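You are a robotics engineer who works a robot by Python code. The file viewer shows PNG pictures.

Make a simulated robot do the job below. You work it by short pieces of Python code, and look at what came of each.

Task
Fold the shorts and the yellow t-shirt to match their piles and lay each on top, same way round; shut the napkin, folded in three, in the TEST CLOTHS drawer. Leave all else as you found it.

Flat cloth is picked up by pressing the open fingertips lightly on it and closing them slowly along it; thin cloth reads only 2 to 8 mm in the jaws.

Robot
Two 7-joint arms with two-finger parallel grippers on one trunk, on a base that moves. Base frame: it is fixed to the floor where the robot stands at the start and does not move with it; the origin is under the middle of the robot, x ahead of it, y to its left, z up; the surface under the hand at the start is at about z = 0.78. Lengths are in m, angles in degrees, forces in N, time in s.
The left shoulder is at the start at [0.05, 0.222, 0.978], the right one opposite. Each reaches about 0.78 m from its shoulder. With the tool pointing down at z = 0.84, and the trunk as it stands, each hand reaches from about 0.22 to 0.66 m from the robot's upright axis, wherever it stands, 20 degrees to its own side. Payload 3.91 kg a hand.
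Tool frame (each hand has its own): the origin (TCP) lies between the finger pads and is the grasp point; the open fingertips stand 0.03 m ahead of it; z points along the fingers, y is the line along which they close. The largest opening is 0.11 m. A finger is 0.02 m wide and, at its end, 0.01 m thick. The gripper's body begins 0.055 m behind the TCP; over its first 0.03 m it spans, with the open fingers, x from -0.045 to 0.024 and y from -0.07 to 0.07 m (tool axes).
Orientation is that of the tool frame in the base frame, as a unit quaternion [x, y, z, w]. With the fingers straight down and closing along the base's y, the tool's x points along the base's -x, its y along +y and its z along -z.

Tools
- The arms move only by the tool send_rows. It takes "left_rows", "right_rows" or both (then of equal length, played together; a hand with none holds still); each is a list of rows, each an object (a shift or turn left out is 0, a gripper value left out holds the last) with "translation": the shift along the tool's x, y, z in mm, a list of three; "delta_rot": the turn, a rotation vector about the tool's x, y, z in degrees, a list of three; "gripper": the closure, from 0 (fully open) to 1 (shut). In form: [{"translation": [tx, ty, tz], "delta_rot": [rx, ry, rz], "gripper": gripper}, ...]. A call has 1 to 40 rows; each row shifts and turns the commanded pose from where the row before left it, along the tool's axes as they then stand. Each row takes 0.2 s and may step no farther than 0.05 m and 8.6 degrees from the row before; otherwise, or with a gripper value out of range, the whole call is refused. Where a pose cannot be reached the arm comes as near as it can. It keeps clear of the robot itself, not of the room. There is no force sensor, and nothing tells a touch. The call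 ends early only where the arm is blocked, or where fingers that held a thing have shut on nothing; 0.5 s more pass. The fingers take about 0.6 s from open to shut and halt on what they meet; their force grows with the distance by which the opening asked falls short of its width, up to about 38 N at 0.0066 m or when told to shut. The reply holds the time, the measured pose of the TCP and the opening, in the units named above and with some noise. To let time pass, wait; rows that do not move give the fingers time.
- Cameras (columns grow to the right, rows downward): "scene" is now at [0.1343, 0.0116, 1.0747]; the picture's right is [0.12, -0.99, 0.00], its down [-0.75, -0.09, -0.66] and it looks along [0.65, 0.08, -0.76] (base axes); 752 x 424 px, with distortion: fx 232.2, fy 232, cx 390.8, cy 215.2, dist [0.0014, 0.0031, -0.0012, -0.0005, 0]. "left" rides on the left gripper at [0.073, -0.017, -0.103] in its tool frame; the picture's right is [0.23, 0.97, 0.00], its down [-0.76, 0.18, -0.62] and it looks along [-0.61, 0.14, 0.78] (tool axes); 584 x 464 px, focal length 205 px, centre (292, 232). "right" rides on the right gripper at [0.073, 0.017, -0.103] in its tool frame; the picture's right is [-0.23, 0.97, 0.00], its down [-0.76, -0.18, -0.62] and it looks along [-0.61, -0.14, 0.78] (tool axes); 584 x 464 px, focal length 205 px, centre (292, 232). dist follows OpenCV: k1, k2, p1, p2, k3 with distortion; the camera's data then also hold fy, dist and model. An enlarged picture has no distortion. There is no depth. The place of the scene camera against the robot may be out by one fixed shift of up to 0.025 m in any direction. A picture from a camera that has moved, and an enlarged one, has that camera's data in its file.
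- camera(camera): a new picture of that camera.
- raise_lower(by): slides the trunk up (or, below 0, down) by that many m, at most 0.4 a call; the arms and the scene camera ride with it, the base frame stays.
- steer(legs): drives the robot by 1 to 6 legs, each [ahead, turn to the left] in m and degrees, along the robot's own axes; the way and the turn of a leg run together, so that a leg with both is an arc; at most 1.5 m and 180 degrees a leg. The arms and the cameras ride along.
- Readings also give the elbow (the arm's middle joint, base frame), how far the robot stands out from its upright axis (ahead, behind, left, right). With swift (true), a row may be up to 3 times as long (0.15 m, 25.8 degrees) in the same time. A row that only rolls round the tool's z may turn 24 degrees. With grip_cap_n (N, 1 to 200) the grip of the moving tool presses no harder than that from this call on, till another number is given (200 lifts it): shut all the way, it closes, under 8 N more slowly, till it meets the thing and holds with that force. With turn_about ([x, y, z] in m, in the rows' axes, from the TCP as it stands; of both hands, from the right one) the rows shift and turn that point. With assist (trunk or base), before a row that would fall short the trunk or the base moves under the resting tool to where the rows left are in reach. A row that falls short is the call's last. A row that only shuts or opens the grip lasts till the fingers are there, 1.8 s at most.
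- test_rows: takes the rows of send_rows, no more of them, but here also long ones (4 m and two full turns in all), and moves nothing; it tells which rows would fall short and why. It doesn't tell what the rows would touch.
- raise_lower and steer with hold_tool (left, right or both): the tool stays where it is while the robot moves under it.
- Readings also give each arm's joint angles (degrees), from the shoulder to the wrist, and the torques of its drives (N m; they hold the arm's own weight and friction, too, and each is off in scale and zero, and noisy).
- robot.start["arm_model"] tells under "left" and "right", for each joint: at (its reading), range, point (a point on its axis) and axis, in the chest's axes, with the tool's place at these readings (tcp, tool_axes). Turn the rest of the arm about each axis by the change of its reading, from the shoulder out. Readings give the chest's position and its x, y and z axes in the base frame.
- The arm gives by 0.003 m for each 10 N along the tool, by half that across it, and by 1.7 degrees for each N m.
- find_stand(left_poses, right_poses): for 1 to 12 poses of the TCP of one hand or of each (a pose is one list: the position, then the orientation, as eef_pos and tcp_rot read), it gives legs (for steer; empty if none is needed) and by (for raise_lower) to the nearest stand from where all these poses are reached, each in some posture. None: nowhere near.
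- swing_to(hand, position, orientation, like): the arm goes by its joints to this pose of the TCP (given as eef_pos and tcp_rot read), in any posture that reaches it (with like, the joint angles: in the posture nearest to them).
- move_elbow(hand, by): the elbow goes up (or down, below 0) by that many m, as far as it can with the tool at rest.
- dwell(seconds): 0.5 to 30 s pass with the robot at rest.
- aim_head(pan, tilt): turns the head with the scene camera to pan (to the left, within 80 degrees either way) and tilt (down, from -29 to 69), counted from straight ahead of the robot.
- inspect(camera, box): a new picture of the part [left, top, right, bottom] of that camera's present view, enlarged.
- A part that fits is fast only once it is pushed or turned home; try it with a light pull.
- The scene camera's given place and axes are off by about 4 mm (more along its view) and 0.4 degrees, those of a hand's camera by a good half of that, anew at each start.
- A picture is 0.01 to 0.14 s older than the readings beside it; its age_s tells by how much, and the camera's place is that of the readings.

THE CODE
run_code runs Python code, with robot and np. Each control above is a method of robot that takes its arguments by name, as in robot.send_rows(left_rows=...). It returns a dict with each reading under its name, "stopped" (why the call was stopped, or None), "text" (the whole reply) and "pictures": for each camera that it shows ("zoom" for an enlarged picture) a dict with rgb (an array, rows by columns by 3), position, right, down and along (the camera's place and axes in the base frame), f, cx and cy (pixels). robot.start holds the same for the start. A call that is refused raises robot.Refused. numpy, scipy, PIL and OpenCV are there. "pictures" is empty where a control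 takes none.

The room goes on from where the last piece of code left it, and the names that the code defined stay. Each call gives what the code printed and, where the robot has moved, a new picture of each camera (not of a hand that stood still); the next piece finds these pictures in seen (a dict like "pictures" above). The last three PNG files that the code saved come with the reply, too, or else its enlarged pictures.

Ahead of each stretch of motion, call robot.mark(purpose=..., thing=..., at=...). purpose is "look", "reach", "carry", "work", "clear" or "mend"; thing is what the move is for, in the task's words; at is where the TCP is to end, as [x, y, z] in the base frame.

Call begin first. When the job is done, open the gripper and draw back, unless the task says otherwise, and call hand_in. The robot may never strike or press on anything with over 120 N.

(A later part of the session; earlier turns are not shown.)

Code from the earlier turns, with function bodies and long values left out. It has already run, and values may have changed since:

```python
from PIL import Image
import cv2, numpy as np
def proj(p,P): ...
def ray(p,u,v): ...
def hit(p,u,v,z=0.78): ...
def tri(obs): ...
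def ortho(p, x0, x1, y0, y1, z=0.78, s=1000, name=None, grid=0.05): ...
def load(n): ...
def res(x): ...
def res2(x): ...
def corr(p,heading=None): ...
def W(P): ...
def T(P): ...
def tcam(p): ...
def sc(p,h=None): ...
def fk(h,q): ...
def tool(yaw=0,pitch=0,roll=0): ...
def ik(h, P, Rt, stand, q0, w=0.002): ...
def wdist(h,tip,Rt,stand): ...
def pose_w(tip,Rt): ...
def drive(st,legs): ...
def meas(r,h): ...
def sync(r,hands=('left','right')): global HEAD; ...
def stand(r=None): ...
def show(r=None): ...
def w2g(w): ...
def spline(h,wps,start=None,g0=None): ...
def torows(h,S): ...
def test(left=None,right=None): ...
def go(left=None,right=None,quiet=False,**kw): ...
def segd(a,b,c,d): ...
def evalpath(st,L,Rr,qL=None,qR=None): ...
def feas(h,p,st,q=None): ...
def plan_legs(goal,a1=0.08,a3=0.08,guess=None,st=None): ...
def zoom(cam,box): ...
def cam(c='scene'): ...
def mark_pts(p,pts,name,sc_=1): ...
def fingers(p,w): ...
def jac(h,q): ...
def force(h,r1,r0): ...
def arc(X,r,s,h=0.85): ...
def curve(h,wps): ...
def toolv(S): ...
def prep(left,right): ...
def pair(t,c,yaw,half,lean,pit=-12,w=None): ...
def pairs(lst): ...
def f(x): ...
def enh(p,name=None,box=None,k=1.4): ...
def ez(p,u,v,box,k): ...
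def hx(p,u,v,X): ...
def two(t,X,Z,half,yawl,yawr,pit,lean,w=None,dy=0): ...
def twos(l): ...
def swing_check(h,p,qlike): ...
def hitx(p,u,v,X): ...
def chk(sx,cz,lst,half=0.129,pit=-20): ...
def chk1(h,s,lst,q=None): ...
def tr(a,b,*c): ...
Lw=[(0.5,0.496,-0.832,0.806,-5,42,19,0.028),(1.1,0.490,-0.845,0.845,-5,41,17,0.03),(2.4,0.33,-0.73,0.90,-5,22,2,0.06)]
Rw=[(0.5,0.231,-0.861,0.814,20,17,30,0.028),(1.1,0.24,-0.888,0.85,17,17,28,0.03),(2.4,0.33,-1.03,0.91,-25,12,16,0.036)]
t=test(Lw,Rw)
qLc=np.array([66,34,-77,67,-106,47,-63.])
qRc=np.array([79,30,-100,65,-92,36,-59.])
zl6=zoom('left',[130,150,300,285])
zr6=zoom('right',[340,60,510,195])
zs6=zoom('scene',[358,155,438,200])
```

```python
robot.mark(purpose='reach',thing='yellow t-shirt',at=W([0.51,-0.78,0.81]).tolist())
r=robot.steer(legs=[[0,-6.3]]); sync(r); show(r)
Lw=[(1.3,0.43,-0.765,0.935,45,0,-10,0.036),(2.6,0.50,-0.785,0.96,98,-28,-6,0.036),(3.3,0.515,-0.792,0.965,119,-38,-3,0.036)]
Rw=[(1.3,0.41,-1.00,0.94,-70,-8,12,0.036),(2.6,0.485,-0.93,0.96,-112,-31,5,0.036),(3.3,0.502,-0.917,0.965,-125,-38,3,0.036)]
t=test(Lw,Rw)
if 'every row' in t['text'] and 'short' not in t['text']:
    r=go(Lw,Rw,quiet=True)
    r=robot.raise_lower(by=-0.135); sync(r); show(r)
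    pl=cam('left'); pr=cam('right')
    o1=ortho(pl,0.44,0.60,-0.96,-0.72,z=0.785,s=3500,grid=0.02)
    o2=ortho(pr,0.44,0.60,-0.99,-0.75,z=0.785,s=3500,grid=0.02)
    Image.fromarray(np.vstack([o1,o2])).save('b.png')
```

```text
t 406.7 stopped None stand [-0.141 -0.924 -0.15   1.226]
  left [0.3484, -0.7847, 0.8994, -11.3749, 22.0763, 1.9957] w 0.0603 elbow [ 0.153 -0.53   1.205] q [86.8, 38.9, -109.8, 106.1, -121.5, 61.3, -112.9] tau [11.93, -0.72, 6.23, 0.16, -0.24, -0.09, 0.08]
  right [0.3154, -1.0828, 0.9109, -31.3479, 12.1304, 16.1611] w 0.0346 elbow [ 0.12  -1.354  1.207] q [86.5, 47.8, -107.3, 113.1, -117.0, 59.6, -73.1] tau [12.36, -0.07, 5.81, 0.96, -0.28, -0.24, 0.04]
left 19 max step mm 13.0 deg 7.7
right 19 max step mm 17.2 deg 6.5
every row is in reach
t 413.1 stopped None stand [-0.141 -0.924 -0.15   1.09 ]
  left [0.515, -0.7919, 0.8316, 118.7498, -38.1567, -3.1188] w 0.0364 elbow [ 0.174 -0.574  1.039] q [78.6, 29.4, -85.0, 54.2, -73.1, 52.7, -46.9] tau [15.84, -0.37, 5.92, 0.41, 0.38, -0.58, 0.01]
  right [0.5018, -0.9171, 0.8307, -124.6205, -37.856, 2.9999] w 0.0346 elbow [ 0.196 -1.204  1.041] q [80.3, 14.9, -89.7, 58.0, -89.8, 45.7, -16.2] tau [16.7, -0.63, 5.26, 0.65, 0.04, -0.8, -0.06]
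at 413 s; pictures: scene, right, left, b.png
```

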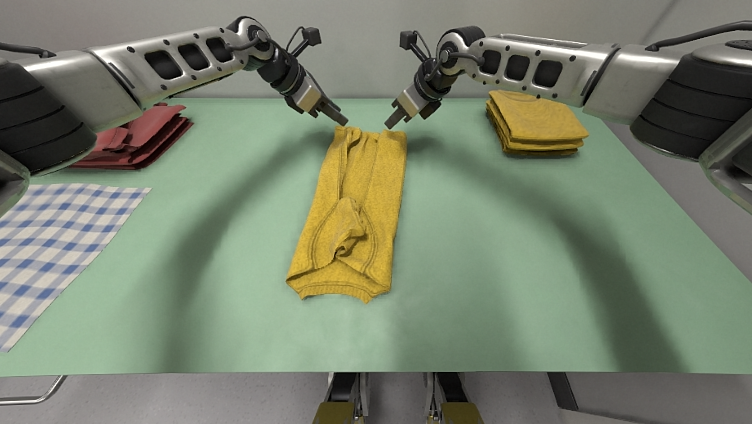

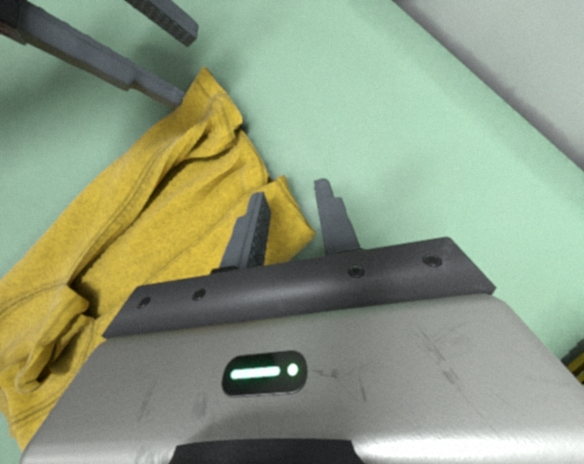

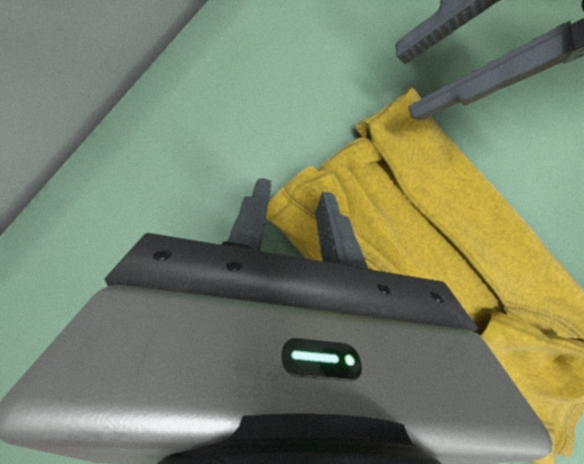

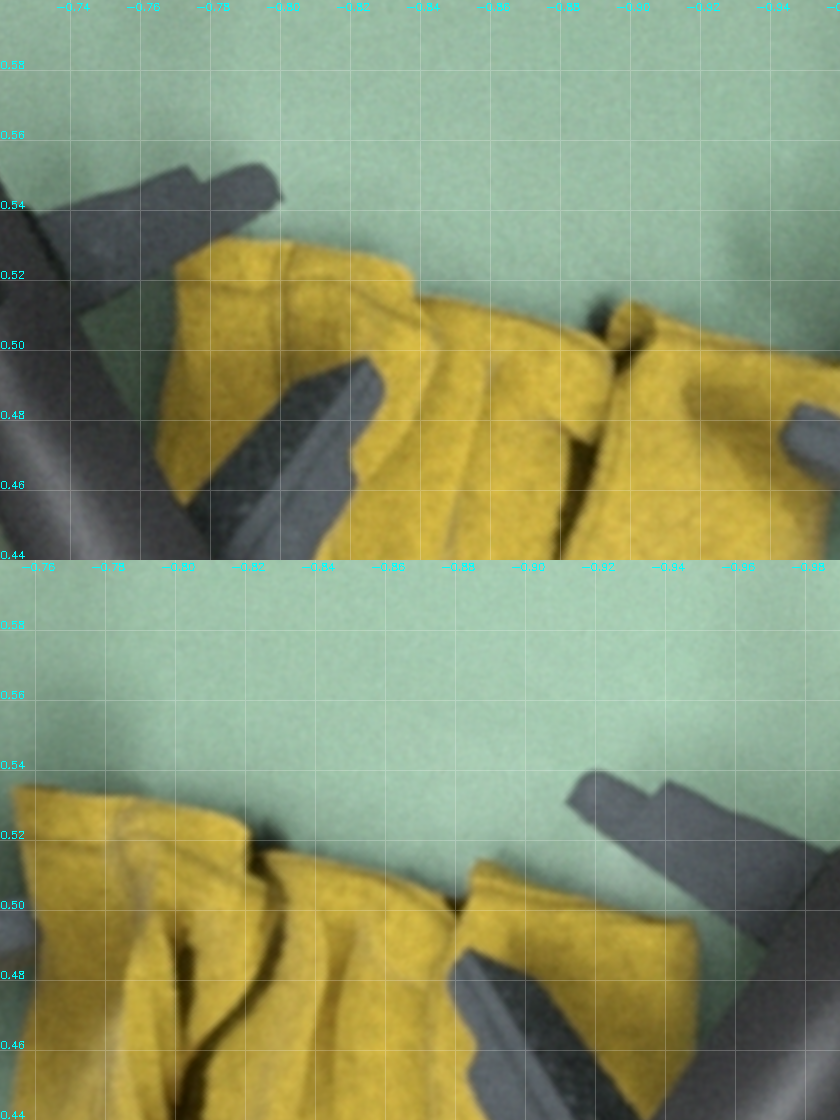

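```python
Lw=[(0.8,0.526,-0.799,0.797,119,-38,1,0.036),(1.2,0.526,-0.799,0.7855,119,-38,2,0.036),(2.5,0.5125,-0.8065,0.7855,119,-38,2,0.0),(2.8,0.512,-0.807,0.786,119,-38,2,0.0),(3.5,0.498,-0.806,0.825,117,-37,-3,0.0)]
Rw=[(0.8,0.496,-0.919,0.797,-125,-38,-1,0.036),(1.2,0.496,-0.919,0.7855,-125,-38,-2,0.036),(2.5,0.4835,-0.910,0.7855,-125,-38,-2,0.0),(2.8,0.483,-0.9097,0.786,-125,-38,-2,0.0),(3.5,0.472,-0.912,0.825,-123,-37,3,0.0)]
t=test(Lw,Rw)
if 'every row' in t['text'] and 'short' not in t['text']:
    robot.mark(purpose='reach',thing='yellow t-shirt',at=W([0.503,-0.79,0.81]).tolist())
    r=go(Lw,Rw)
```

```text
left 18 max step mm 15.9 deg 2.1
right 18 max step mm 15.6 deg 2.1
every row is in reach
t 417.8 stopped None stand [-0.141 -0.924 -0.15   1.09 ]
  left [0.4977, -0.806, 0.8237, 117.321, -36.8989, -2.7912] w 0.0029 elbow [ 0.171 -0.569  1.037] q [78.3, 30.5, -86.3, 59.7, -75.5, 51.8, -43.0] tau [15.28, -0.62, 5.89, 0.21, 0.46, -0.4, -0.01]
  right [0.4721, -0.9111, 0.8245, -123.4326, -37.1525, 2.8641] w 0.0023 elbow [ 0.192 -1.222  1.041] q [80.5, 18.3, -91.8, 67.6, -93.9, 44.9, -9.2] tau [16.51, 0.17, 6.2, 0.63, 0.08, -0.63, -0.09]
at 418 s; pictures: scene, right, left
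```

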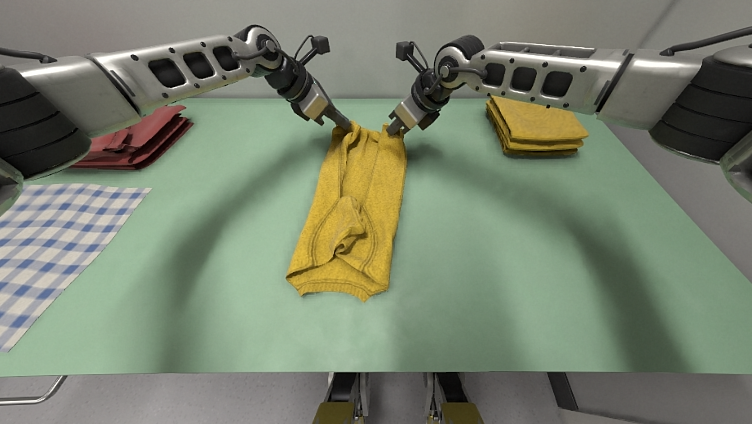

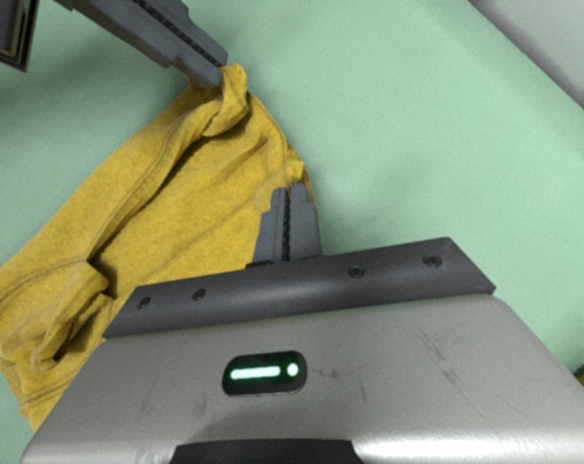

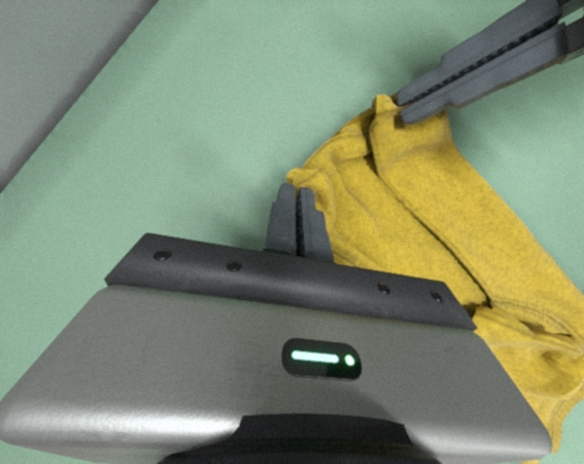

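```python
zl6=zoom('left',[250,70,450,229]); enh(zl6,'a.png',k=1.6)
zr6=zoom('right',[150,45,350,204]); enh(zr6,'b.png',k=1.6)
zs6=zoom('scene',[320,105,420,161]); enh(zs6,'c.png',k=1.3)
```

```text
at 422 s; pictures: a.png, b.png, c.png
```

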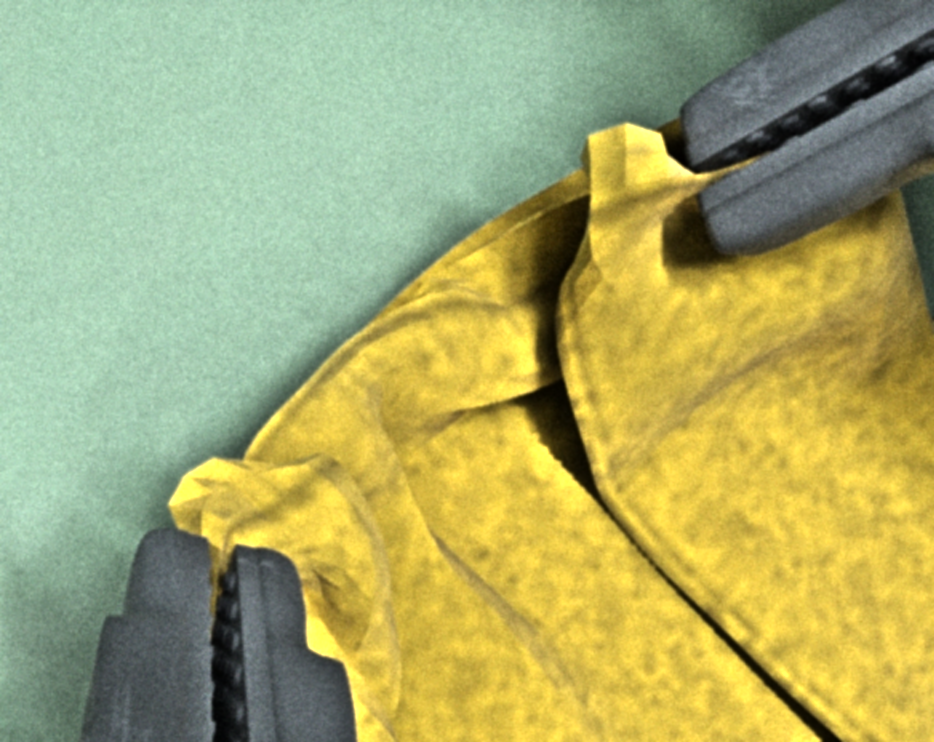

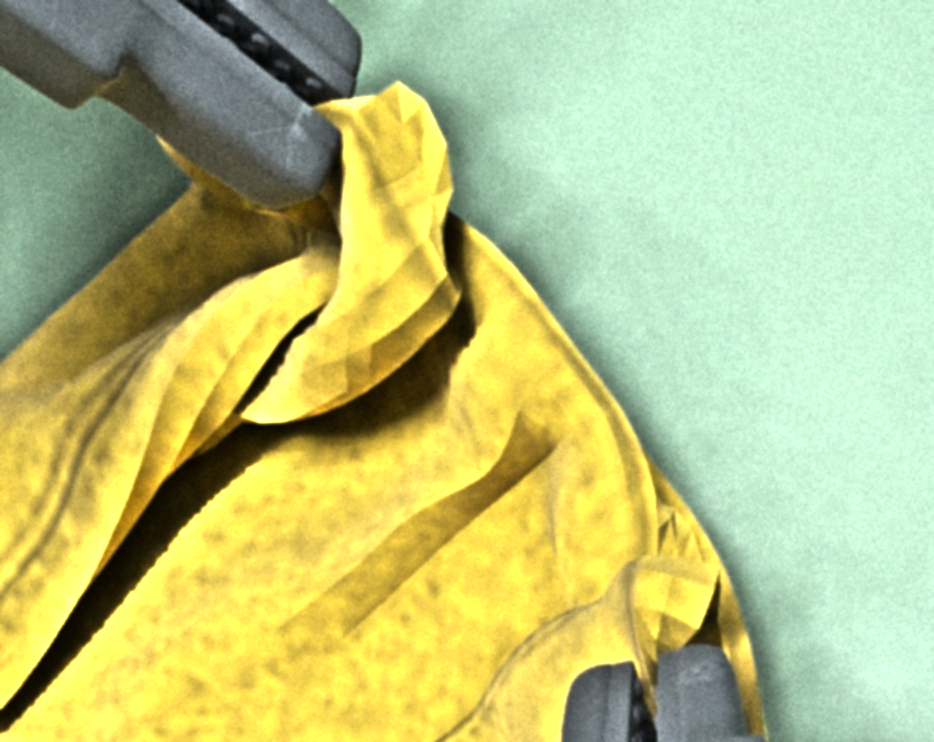

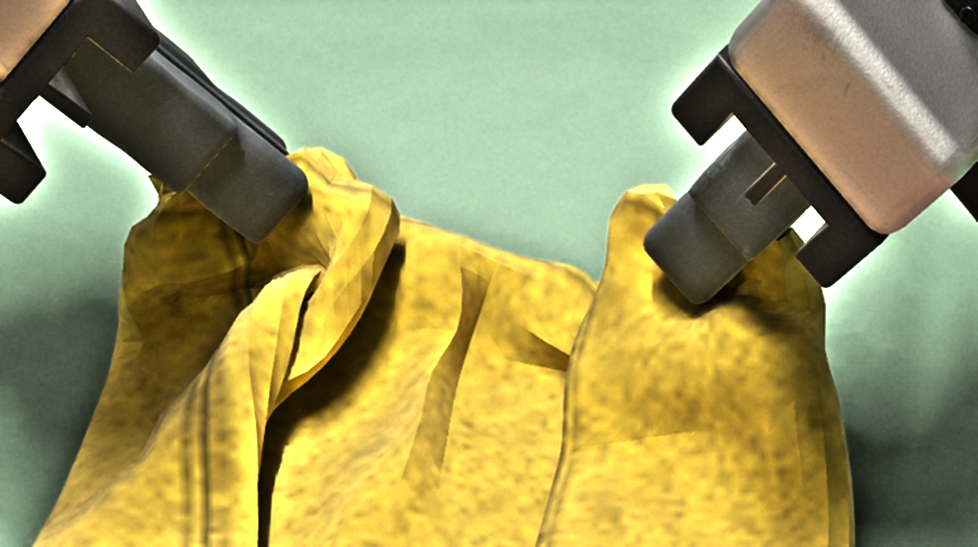

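```python
pl=cam('left'); pr=cam('right')
o1=ortho(pl,0.44,0.58,-0.98,-0.74,z=0.782,s=3500,grid=0.02)
o2=ortho(pr,0.44,0.58,-0.98,-0.74,z=0.782,s=3500,grid=0.02)
Image.fromarray(np.vstack([o1,o2])).save('b.png')
Lw=[(0.8,0.510,-0.803,0.797,119,-38,2,0.0),(1.5,0.524,-0.795,0.797,119,-38,5,0.04),(2.0,0.525,-0.795,0.7855,119,-38,7,0.04)]
Rw=[(0.8,0.481,-0.912,0.797,-125,-38,-2,0.0),(1.5,0.494,-0.922,0.797,-125,-38,-5,0.04),(2.0,0.495,-0.922,0.7855,-125,-38,-7,0.04)]
t=test(Lw,Rw)
```

```text
left 10 max step mm 10.1 deg 1.6
right 10 max step mm 9.8 deg 1.6
every row is in reach
at 426 s; pictures: scene, b.png
```

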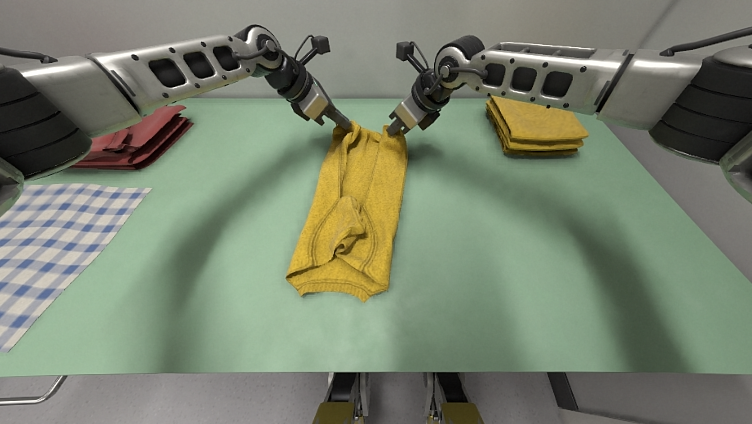

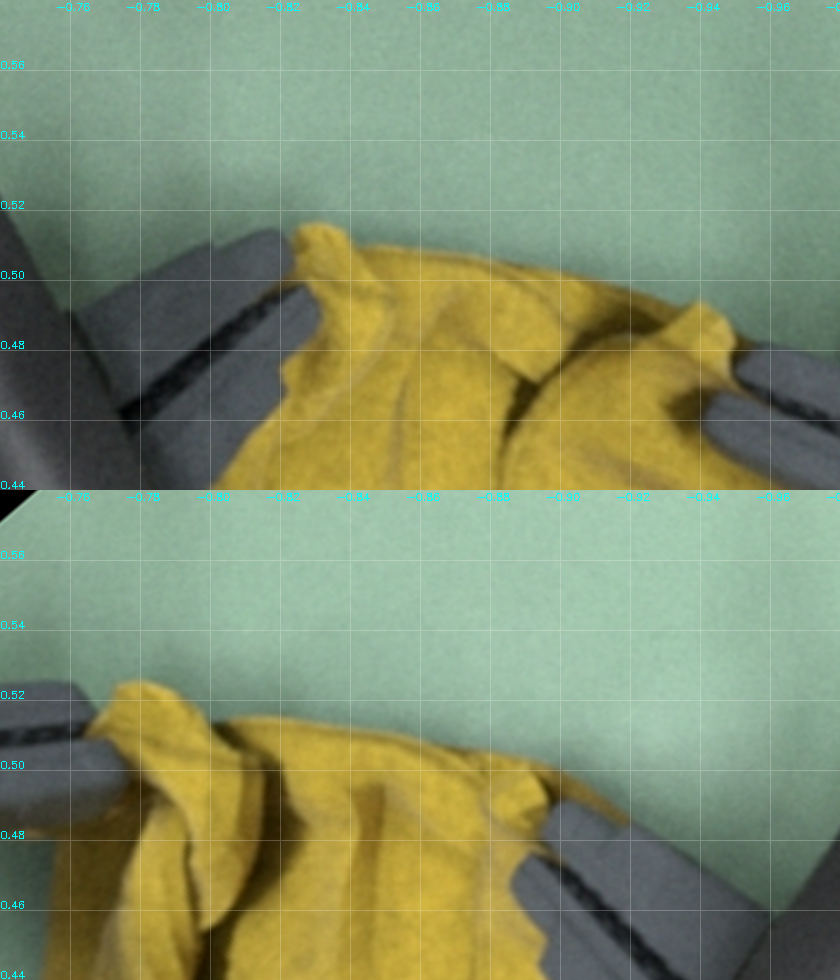

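```python
Lw=[(0.7,0.512,-0.804,0.803,119,-38,3,0.0),(1.3,0.516,-0.803,0.801,119,-38,6,0.045),(1.9,0.516,-0.803,0.7855,119,-38,7,0.045),(2.1,0.516,-0.803,0.7853,119,-38,7,0.045),(3.5,0.4985,-0.8127,0.783,119,-38,7,0.0),(3.8,0.498,-0.813,0.7835,119,-38,7,0.0),(4.5,0.486,-0.808,0.822,117,-37,0,0.0)]
Rw=[(0.7,0.484,-0.915,0.803,-125,-38,-3,0.0),(1.3,0.488,-0.9185,0.801,-125,-38,-6,0.045),(1.9,0.488,-0.9185,0.7855,-125,-38,-7,0.045),(2.1,0.488,-0.9185,0.7853,-125,-38,-7,0.045),(3.5,0.4716,-0.907,0.783,-125,-38,-7,0.0),(3.8,0.4712,-0.9067,0.7835,-125,-38,-7,0.0),(4.5,0.461,-0.910,0.822,-123,-37,0,0.0)]
t=test(Lw,Rw)
if 'every row' in t['text'] and 'short' not in t['text']:
    robot.mark(purpose='mend',thing='yellow t-shirt',at=W([0.49,-0.797,0.808]).tolist())
    r=go(Lw,Rw)
    zl6=zoom('left',[250,70,450,229]); enh(zl6,'a.png',k=1.6)
    zr6=zoom('right',[150,45,350,204]); enh(zr6,'b.png',k=1.6)
    zs6=zoom('scene',[320,105,420,161]); enh(zs6,'c.png',k=1.3)
```

```text
left 23 max step mm 15.8 deg 2.8
right 23 max step mm 15.6 deg 2.8
every row is in reach
t 434.8 stopped None stand [-0.141 -0.924 -0.15   1.09 ]
  left [0.4853, -0.8086, 0.8218, 117.3197, -37.0347, 0.4474] w 0.0031 elbow [ 0.169 -0.564  1.034] q [77.4, 31.4, -85.2, 61.1, -74.2, 53.6, -41.9] tau [15.58, 0.52, 6.21, 0.22, 0.48, -0.41, 0.0]
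  right [0.4612, -0.9096, 0.8213, -123.5064, -36.8699, 0.0] w 0.007 elbow [ 0.19  -1.225  1.038] q [79.6, 19.1, -91.0, 68.8, -92.2, 45.9, -9.0] tau [16.64, -0.36, 5.81, 0.82, 0.04, -0.6, -0.01]
at 435 s; pictures: scene, right, left, a.png, b.png, c.png
```

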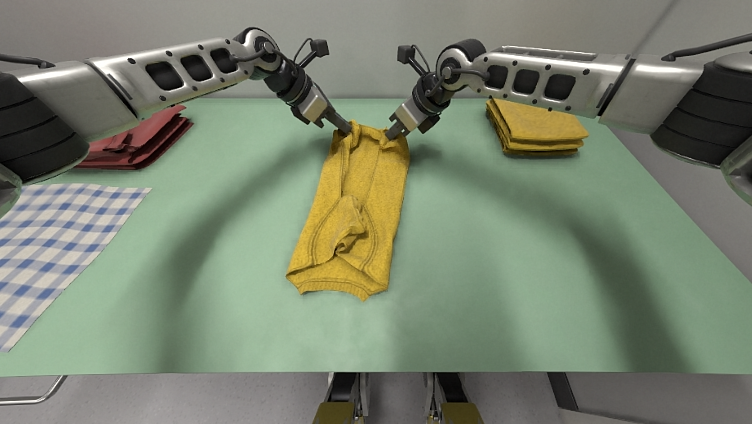

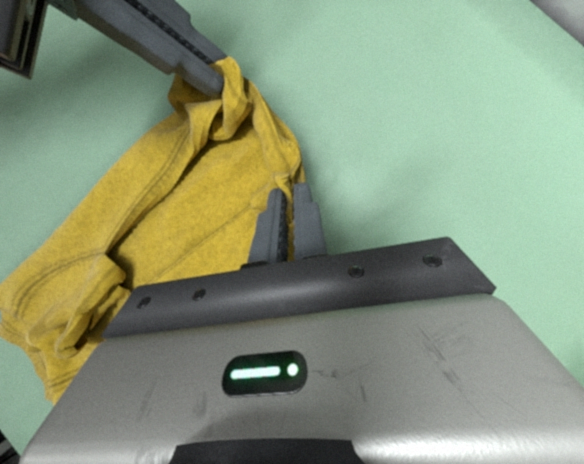

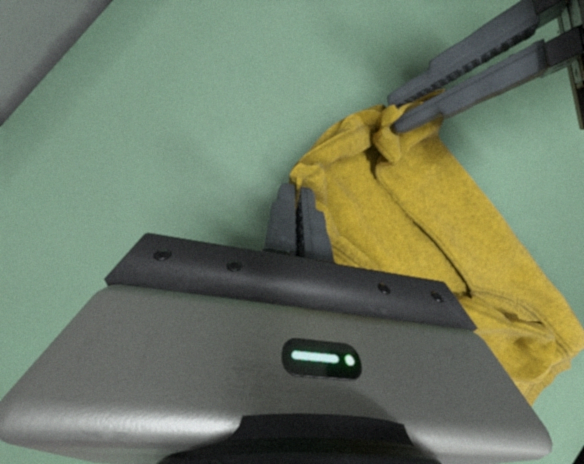

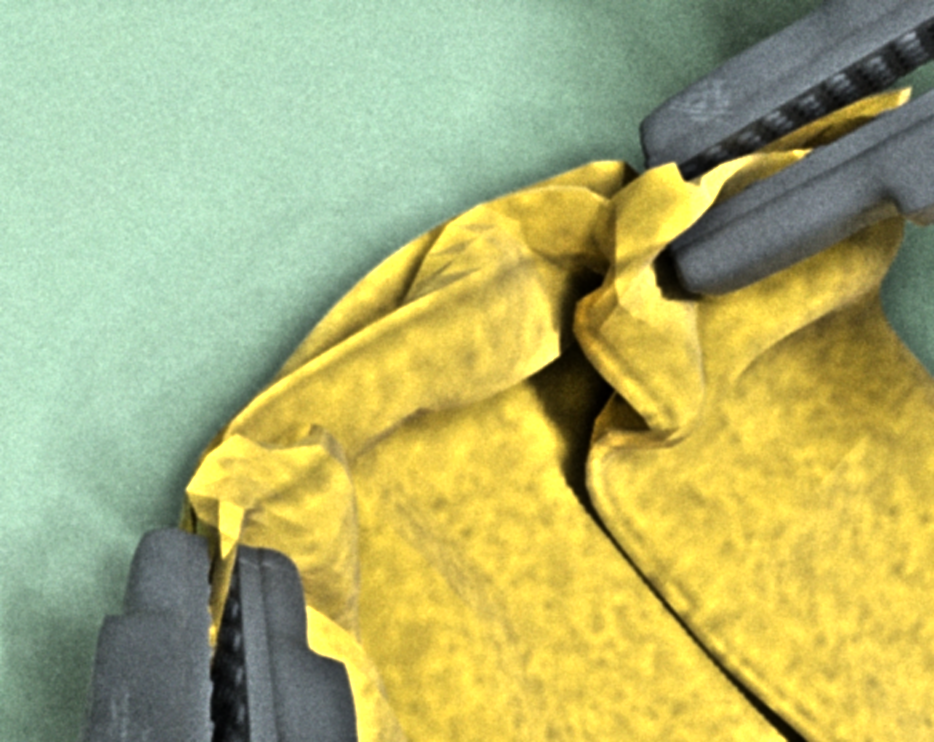

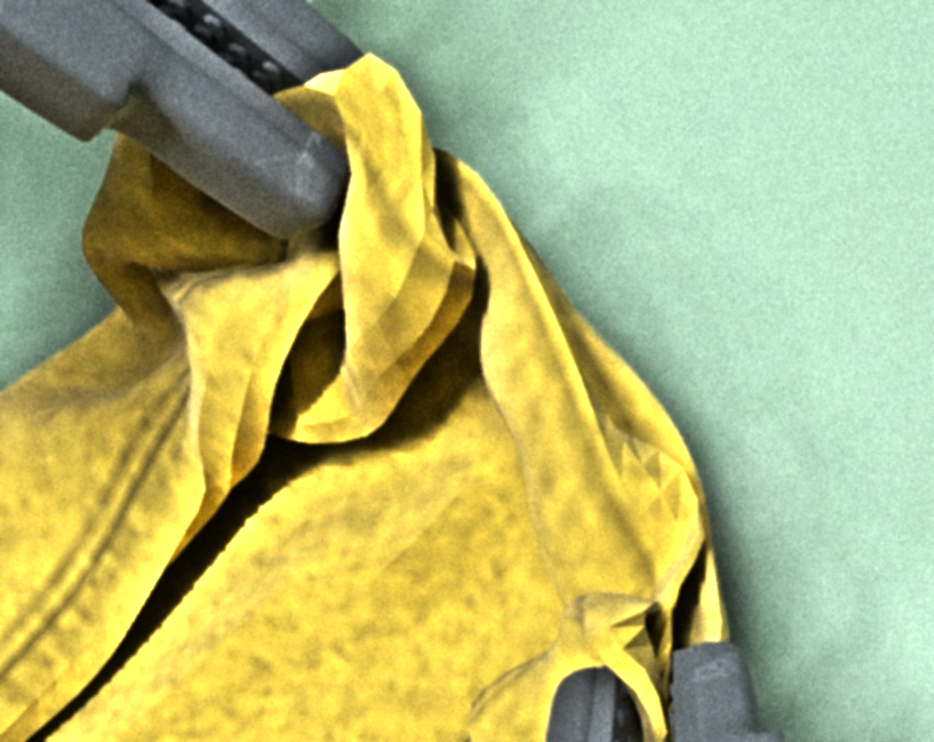

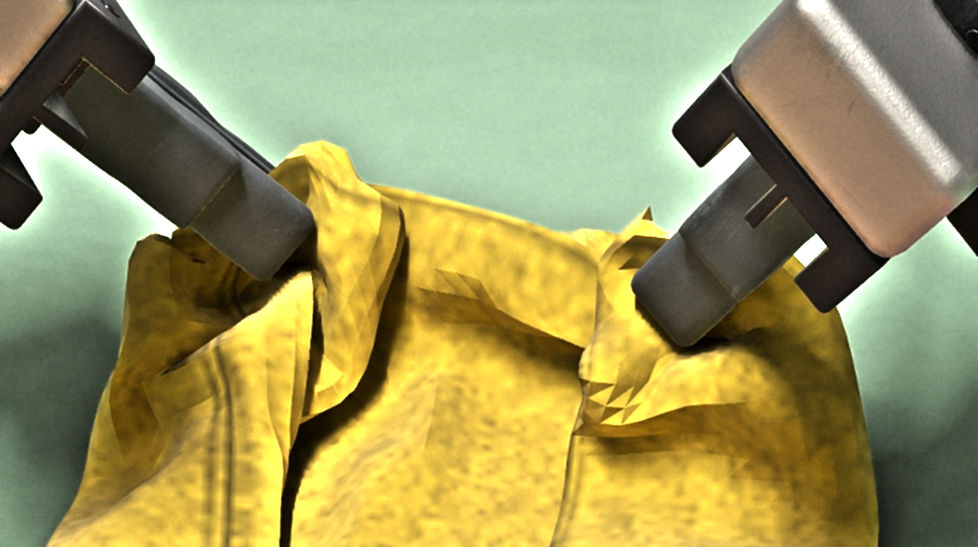

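```python
Lw=[(1.1,0.445,-0.797,0.885,112,-35,-8)]
Rw=[(1.1,0.425,-0.911,0.885,-119,-35,8)]
t=test(Lw,Rw)
if 'every row' in t['text'] and 'short' not in t['text']:
    robot.mark(purpose='work',thing='yellow t-shirt',at=W([0.435,-0.782,0.908]).tolist())
    r=go(Lw,Rw)
    zl6=zoom('left',[230,40,480,239]); enh(zl6,'a.png',k=1.6)
    zr6=zoom('right',[110,25,360,224]); enh(zr6,'b.png',k=1.6)
    zs6=zoom('scene',[300,85,440,210]); enh(zs6,'c.png',k=1.3)
```

```text
left 6 max step mm 16.4 deg 2.0
right 6 max step mm 15.8 deg 1.9
every row is in reach
t 436.5 stopped None stand [-0.141 -0.924 -0.15   1.09 ]
  left [0.4455, -0.7975, 0.8839, 112.3221, -35.0645, -7.7399] w 0.0031 elbow [ 0.144 -0.517  1.07 ] q [84.8, 42.2, -87.2, 82.6, -82.2, 54.7, -33.3] tau [14.19, -0.14, 7.1, 0.47, 0.27, -0.47, 0.1]
  right [0.426, -0.9104, 0.8839, -119.4614, -35.307, 7.6116] w 0.0068 elbow [ 0.186 -1.251  1.08 ] q [88.2, 24.3, -92.7, 85.6, -99.9, 51.4, 1.5] tau [15.52, -0.44, 6.57, -0.01, -0.08, -0.64, -0.03]
at 437 s; pictures: scene, right, left, a.png, b.png, c.png
```

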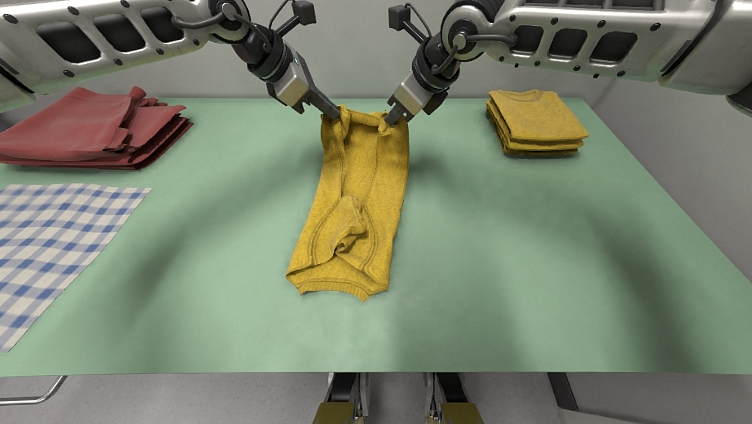

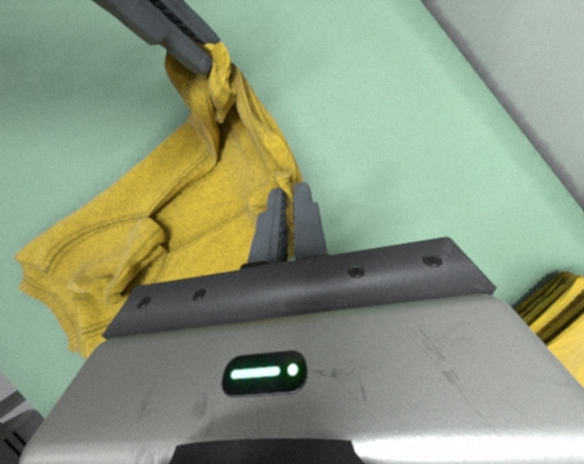

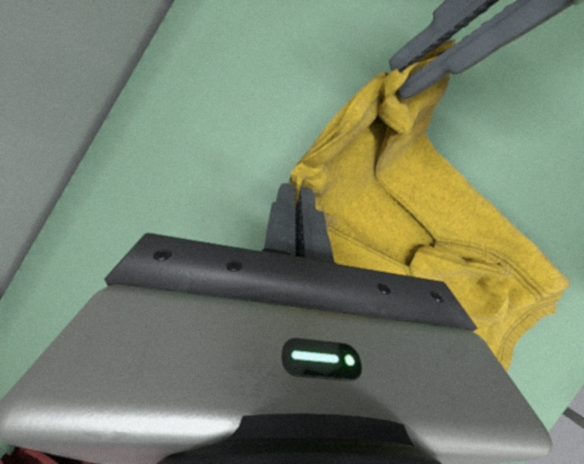

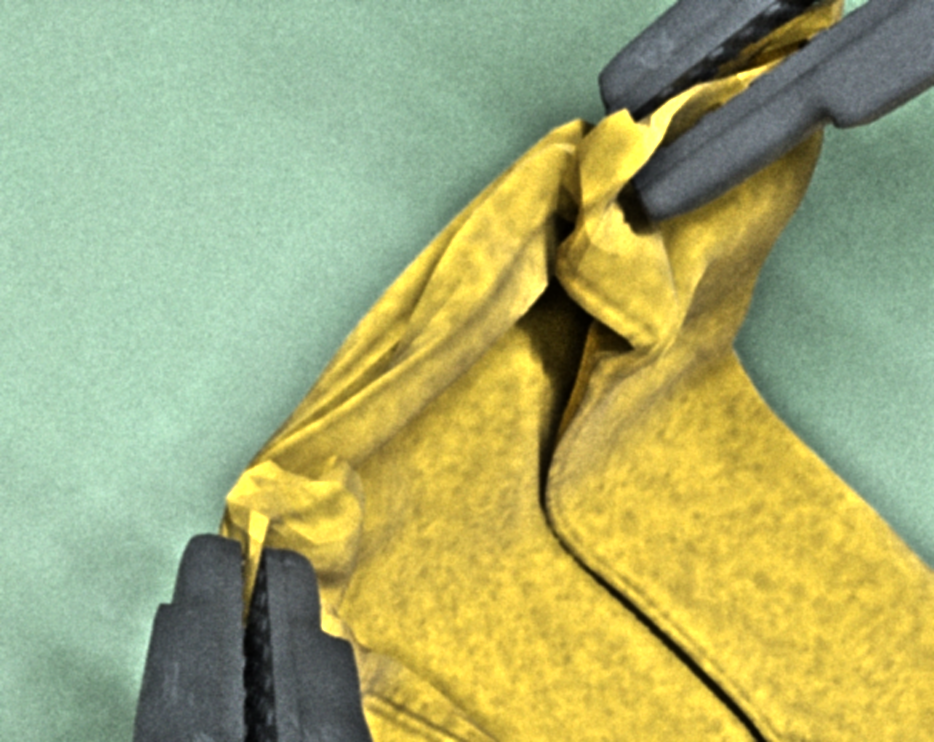

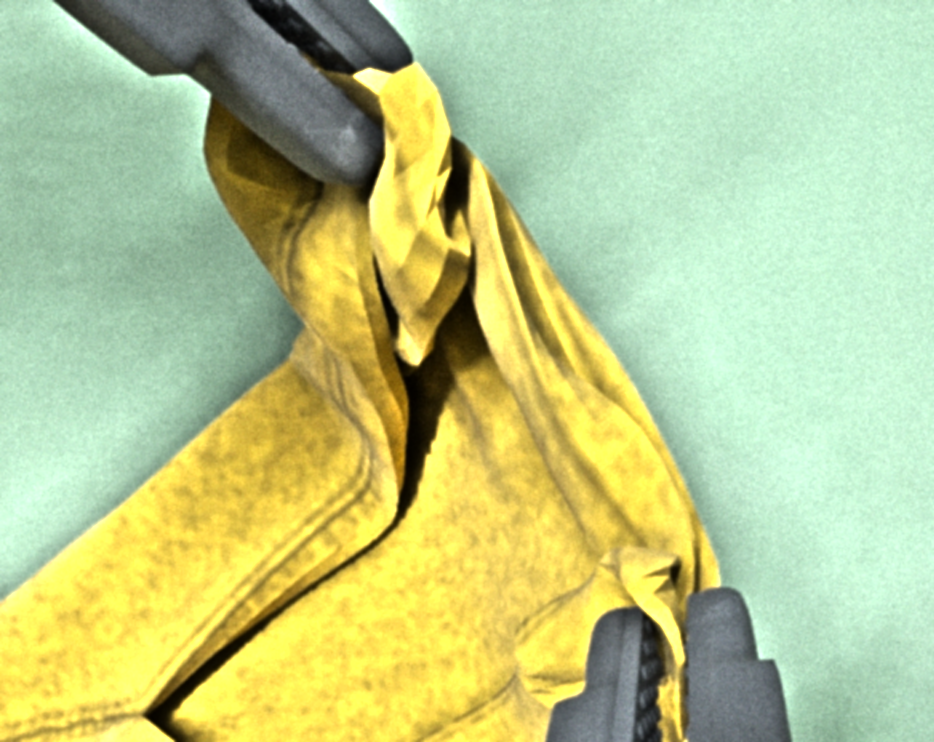

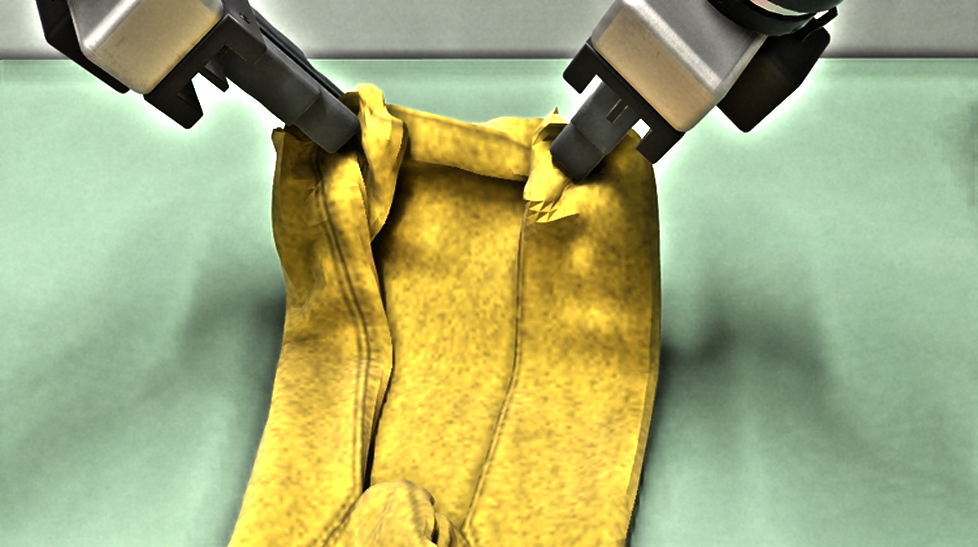

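```python
Lw=[(1.1,0.358,-0.790,0.93,96,-32,-18)]
Rw=[(1.1,0.350,-0.902,0.925,-103,-32,18)]
t=test(Lw,Rw)
if 'every row' in t['text'] and 'short' not in t['text']:
    robot.mark(purpose='work',thing='yellow t-shirt',at=W([0.125,-0.762,0.83]).tolist())
    r=go(Lw,Rw,quiet=True)
    r=robot.steer(legs=[[-0.115,0]]); sync(r); show(r)
    Lw=[(0.9,0.185,-0.781,0.875,78,-30,-26),(1.7,0.155,-0.778,0.82,66,-28,-31)]
    Rw=[(0.9,0.188,-0.890,0.872,-85,-30,26),(1.7,0.160,-0.886,0.82,-73,-28,31)]
    t=test(Lw,Rw)
    if 'every row' in t['text'] and 'short' not in t['text']:
        r=go(Lw,Rw)
        z=zoom('scene',[270,120,450,255]); enh(z,'a.png',k=1.4)
        pl=cam('left'); pr=cam('right')
        o1=ortho(pl,0.04,0.38,-0.98,-0.68,z=0.79,s=2000,grid=0.02)
        o2=ortho(pr,0.04,0.38,-0.98,-0.68,z=0.79,s=2000,grid=0.02)
        Image.fromarray(np.hstack([o1,o2])).save('b.png')
```

```text
left 6 max step mm 21.0 deg 4.0
right 6 max step mm 18.2 deg 4.0
every row is in reach
t 439.8 stopped None stand [-0.256 -0.92  -0.35   1.091]
  left [0.2426, -0.7903, 0.9292, 96.2379, -31.9657, -17.6954] w 0.0031 elbow [-0.021 -0.467  1.091] q [89.7, 55.6, -86.7, 107.1, -85.0, 57.1, -38.3] tau [11.45, -0.74, 6.62, 0.24, 0.02, -0.63, 0.09]
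  right [0.2351, -0.9, 0.9244, -103.4188, -32.3182, 17.7177] w 0.0068 elbow [ 0.061 -1.274  1.113] q [94.9, 29.2, -93.9, 104.9, -103.6, 54.9, -0.6] tau [13.49, 0.09, 6.41, 0.0, -0.23, -0.58, 0.01]
left 9 max step mm 19.3 deg 4.8
right 9 max step mm 17.0 deg 4.8
every row is in reach
t 442.6 stopped None stand [-0.256 -0.92  -0.35   1.091]
  left [0.1546, -0.7784, 0.8198, 65.9526, -27.7917, -30.9326] w 0.0029 elbow [-0.081 -0.433  1.05 ] q [72.1, 68.0, -90.6, 118.6, -86.7, 40.3, -79.1] tau [9.09, 0.4, 6.06, 1.43, 0.28, -0.59, 0.05]
  right [0.1609, -0.886, 0.8201, -73.0056, -28.0267, 30.9346] w 0.0047 elbow [ 0.05  -1.29   1.059] q [84.1, 32.5, -104.4, 115.4, -124.5, 39.8, -17.7] tau [12.93, -0.63, 5.82, 1.28, -0.18, -0.63, -0.07]
at 443 s; pictures: scene, right, left, a.png, b.png
```

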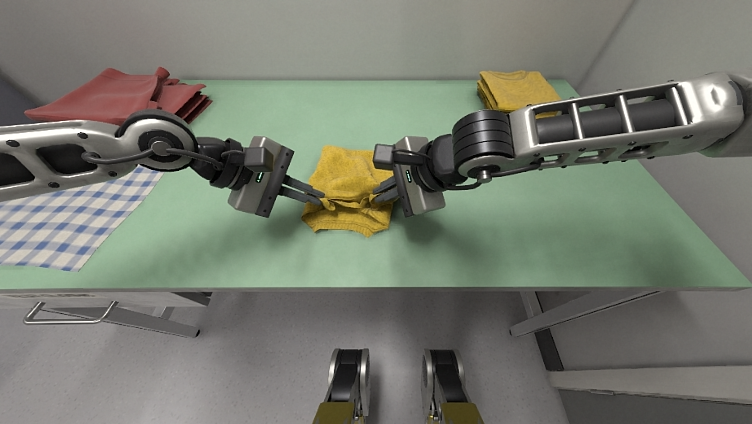

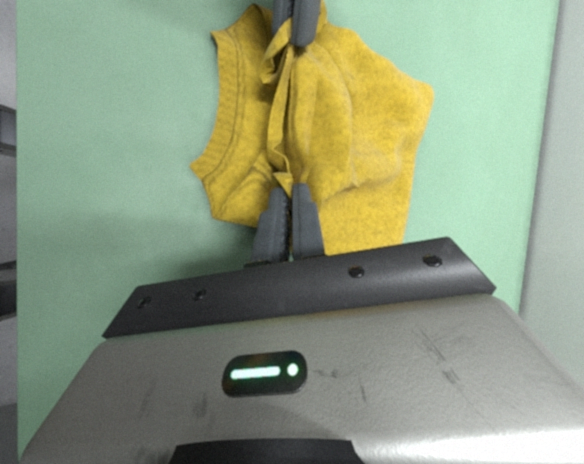

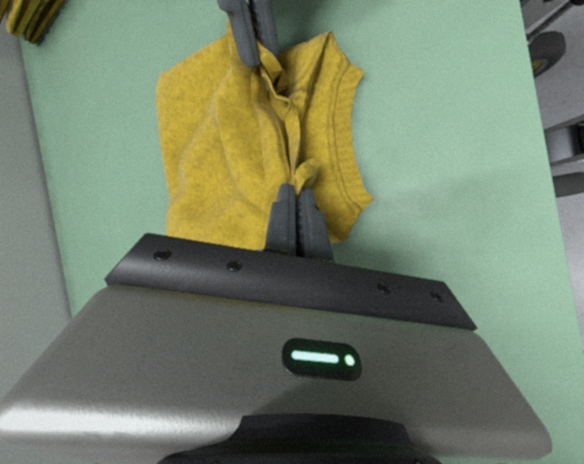

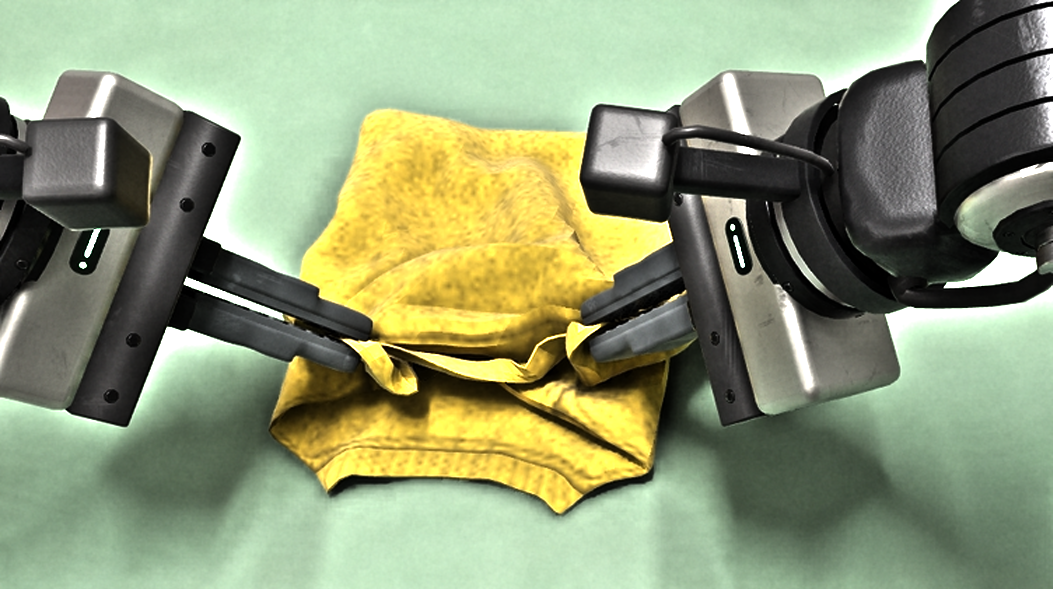

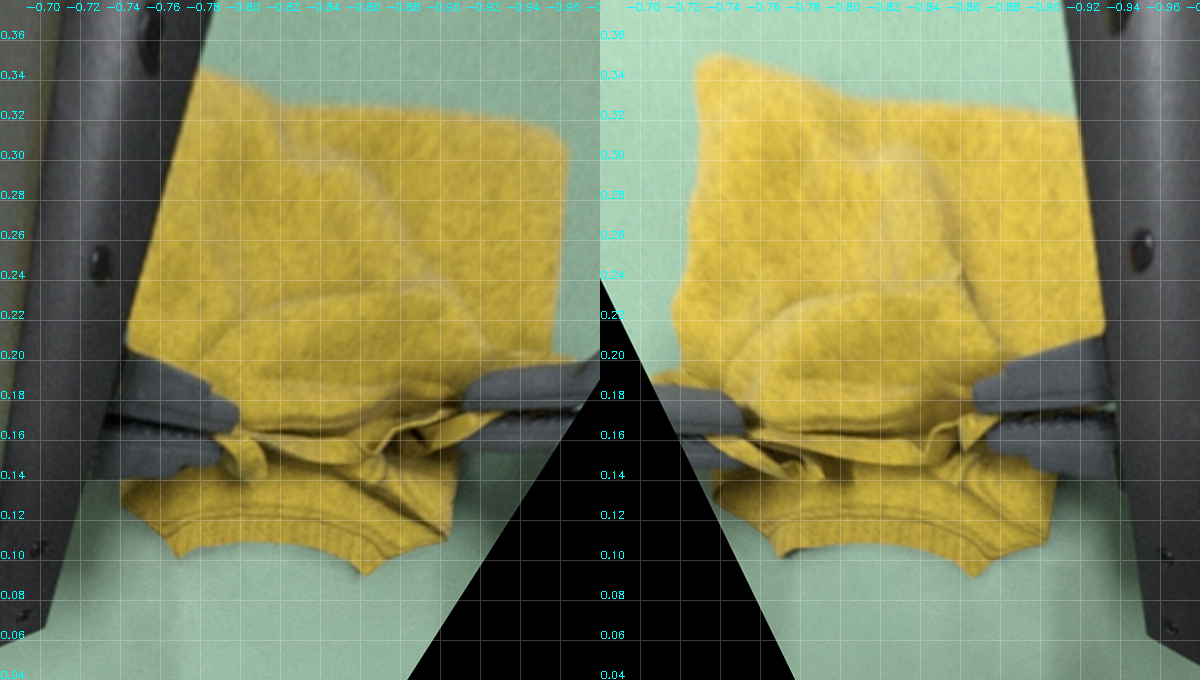

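```python
print('left corner',tr((z,385/1.4,110/1.4),(pr,431,88)))
print('right corner',tr((pl,159,77),(sc(seen['scene']),392,153)))
print('mid',tr((z,500/1.4,128/1.4),(pr,420,140),(pl,168,195)))
print('collar L',tr((z,330/1.4,492/1.4),(pr,211,32),(pl,372,201)))
print('collar R',tr((z,560/1.4,514/1.4),(pr,191,168),(pl,364,72)))
print('sh L',tr((z,270/1.4,430/1.4),(pr,253,4)), 'sh R',tr((z,652/1.4,472/1.4),(pl,331,33),(pr,213,217)))
o=ortho(z,0.04,0.40,-1.0,-0.66,z=0.795,s=2400,name='c.png',grid=0.02)
```

```text
left corner ([0.2863, -0.7739, 0.8347], [[-0.6, 4.4], [3.8, -0.0]])
right corner ([0.26, -0.913, 0.8333], [[-5.7, -0.7], [0.1, 2.2]])
mid ([0.2954, -0.8188, 0.8175], [[-13.0, 2.5], [-2.1, 7.1], [-3.7, -3.1]])
collar L ([0.1017, -0.7669, 0.7848], [[-0.5, -1.8], [0.0, 1.7], [1.4, 0.2]])
collar R ([0.0917, -0.8667, 0.7815], [[0.4, -1.2], [-0.7, 0.2], [0.4, 0.7]])
sh L ([0.1301, -0.7365, 0.7892], [[-0.3, -0.4], [-0.3, 0.3]]) sh R ([0.1096, -0.9044, 0.7862], [[-2.5, -0.9], [1.0, 0.2], [0.1, 2.3]])
at 443 s; pictures: c.png
```

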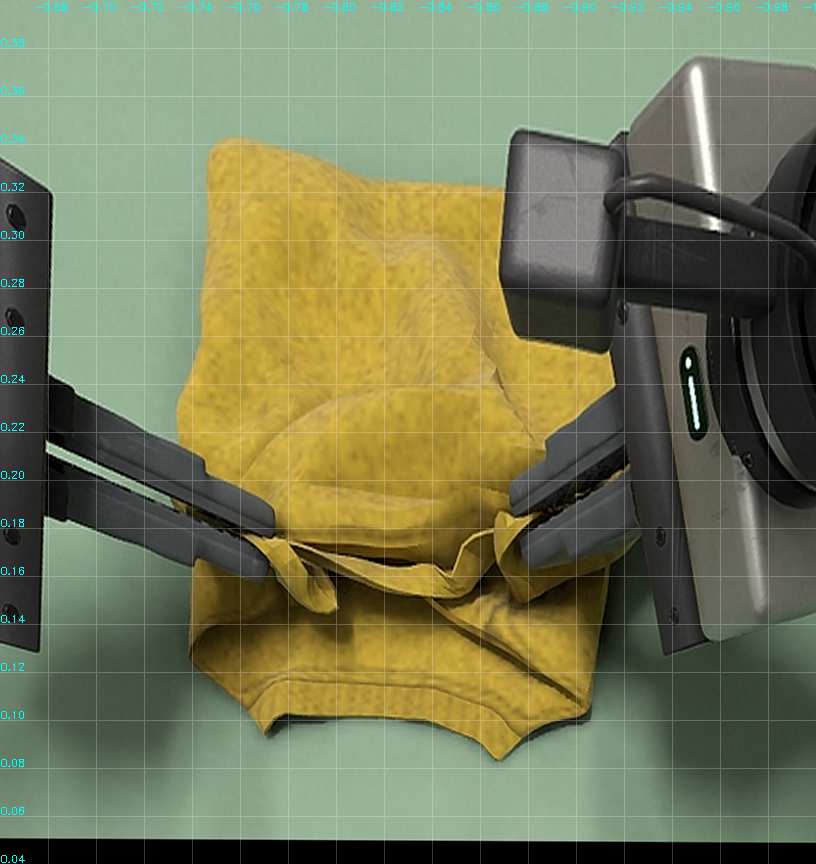

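```python
Lw=[(0.9,0.130,-0.774,0.810,66,-28,-33),(1.4,0.118,-0.768,0.817,66,-28,-33,0.028),(2.0,0.108,-0.745,0.855,68,-28,-30,0.03),(3.2,0.22,-0.735,0.90,80,-27,-12,0.05)]
Rw=[(0.9,0.138,-0.886,0.810,-73,-28,33),(1.4,0.126,-0.890,0.817,-73,-28,33,0.028),(2.0,0.114,-0.912,0.855,-76,-28,30,0.03),(3.2,0.22,-0.935,0.90,-88,-27,12,0.05)]
t=test(Lw,Rw)
if 'every row' in t['text'] and 'short' not in t['text']:
    robot.mark(purpose='work',thing='yellow t-shirt',at=W([0.122,-0.756,0.832]).tolist())
    r=go(Lw[:1],Rw[:1],quiet=True)
    robot.mark(purpose='clear',thing='yellow t-shirt',at=W([0.217,-0.72,0.926]).tolist())
    sh=lambda w:[(x[0]-0.9,)+tuple(x[1:]) for x in w[1:]]
    r=go(sh(Lw),sh(Rw))
    z=zoom('scene',[270,120,450,255]); enh(z,'a.png',k=1.4)
    pl=cam('left'); pr=cam('right')
    o1=ortho(pl,0.04,0.38,-0.98,-0.68,z=0.80,s=2000,grid=0.02)
    o2=ortho(pr,0.04,0.38,-0.98,-0.68,z=0.80,s=2000,grid=0.02)
    Image.fromarray(np.hstack([o1,o2])).save('b.png')
```

```text
left 16 max step mm 28.3 deg 4.7
right 16 max step mm 27.2 deg 4.7
every row is in reach
t 447.3 stopped None stand [-0.256 -0.92  -0.35   1.092]
  left [0.2198, -0.7349, 0.8996, 80.2355, -27.2406, -12.1709] w 0.0507 elbow [-0.035 -0.457  1.082] q [86.2, 59.0, -85.2, 99.4, -73.0, 68.5, -65.4] tau [11.62, -0.26, 6.9, 0.08, 0.37, -0.42, 0.1]
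  right [0.2205, -0.9346, 0.9001, -87.7655, -26.8951, 11.7879] w 0.0507 elbow [ 0.051 -1.291  1.109] q [94.2, 32.9, -95.2, 99.9, -84.9, 57.3, -29.3] tau [13.92, -0.27, 6.62, -0.29, 0.05, -0.46, 0.01]
at 447 s; pictures: scene, right, left, a.png, b.png
```

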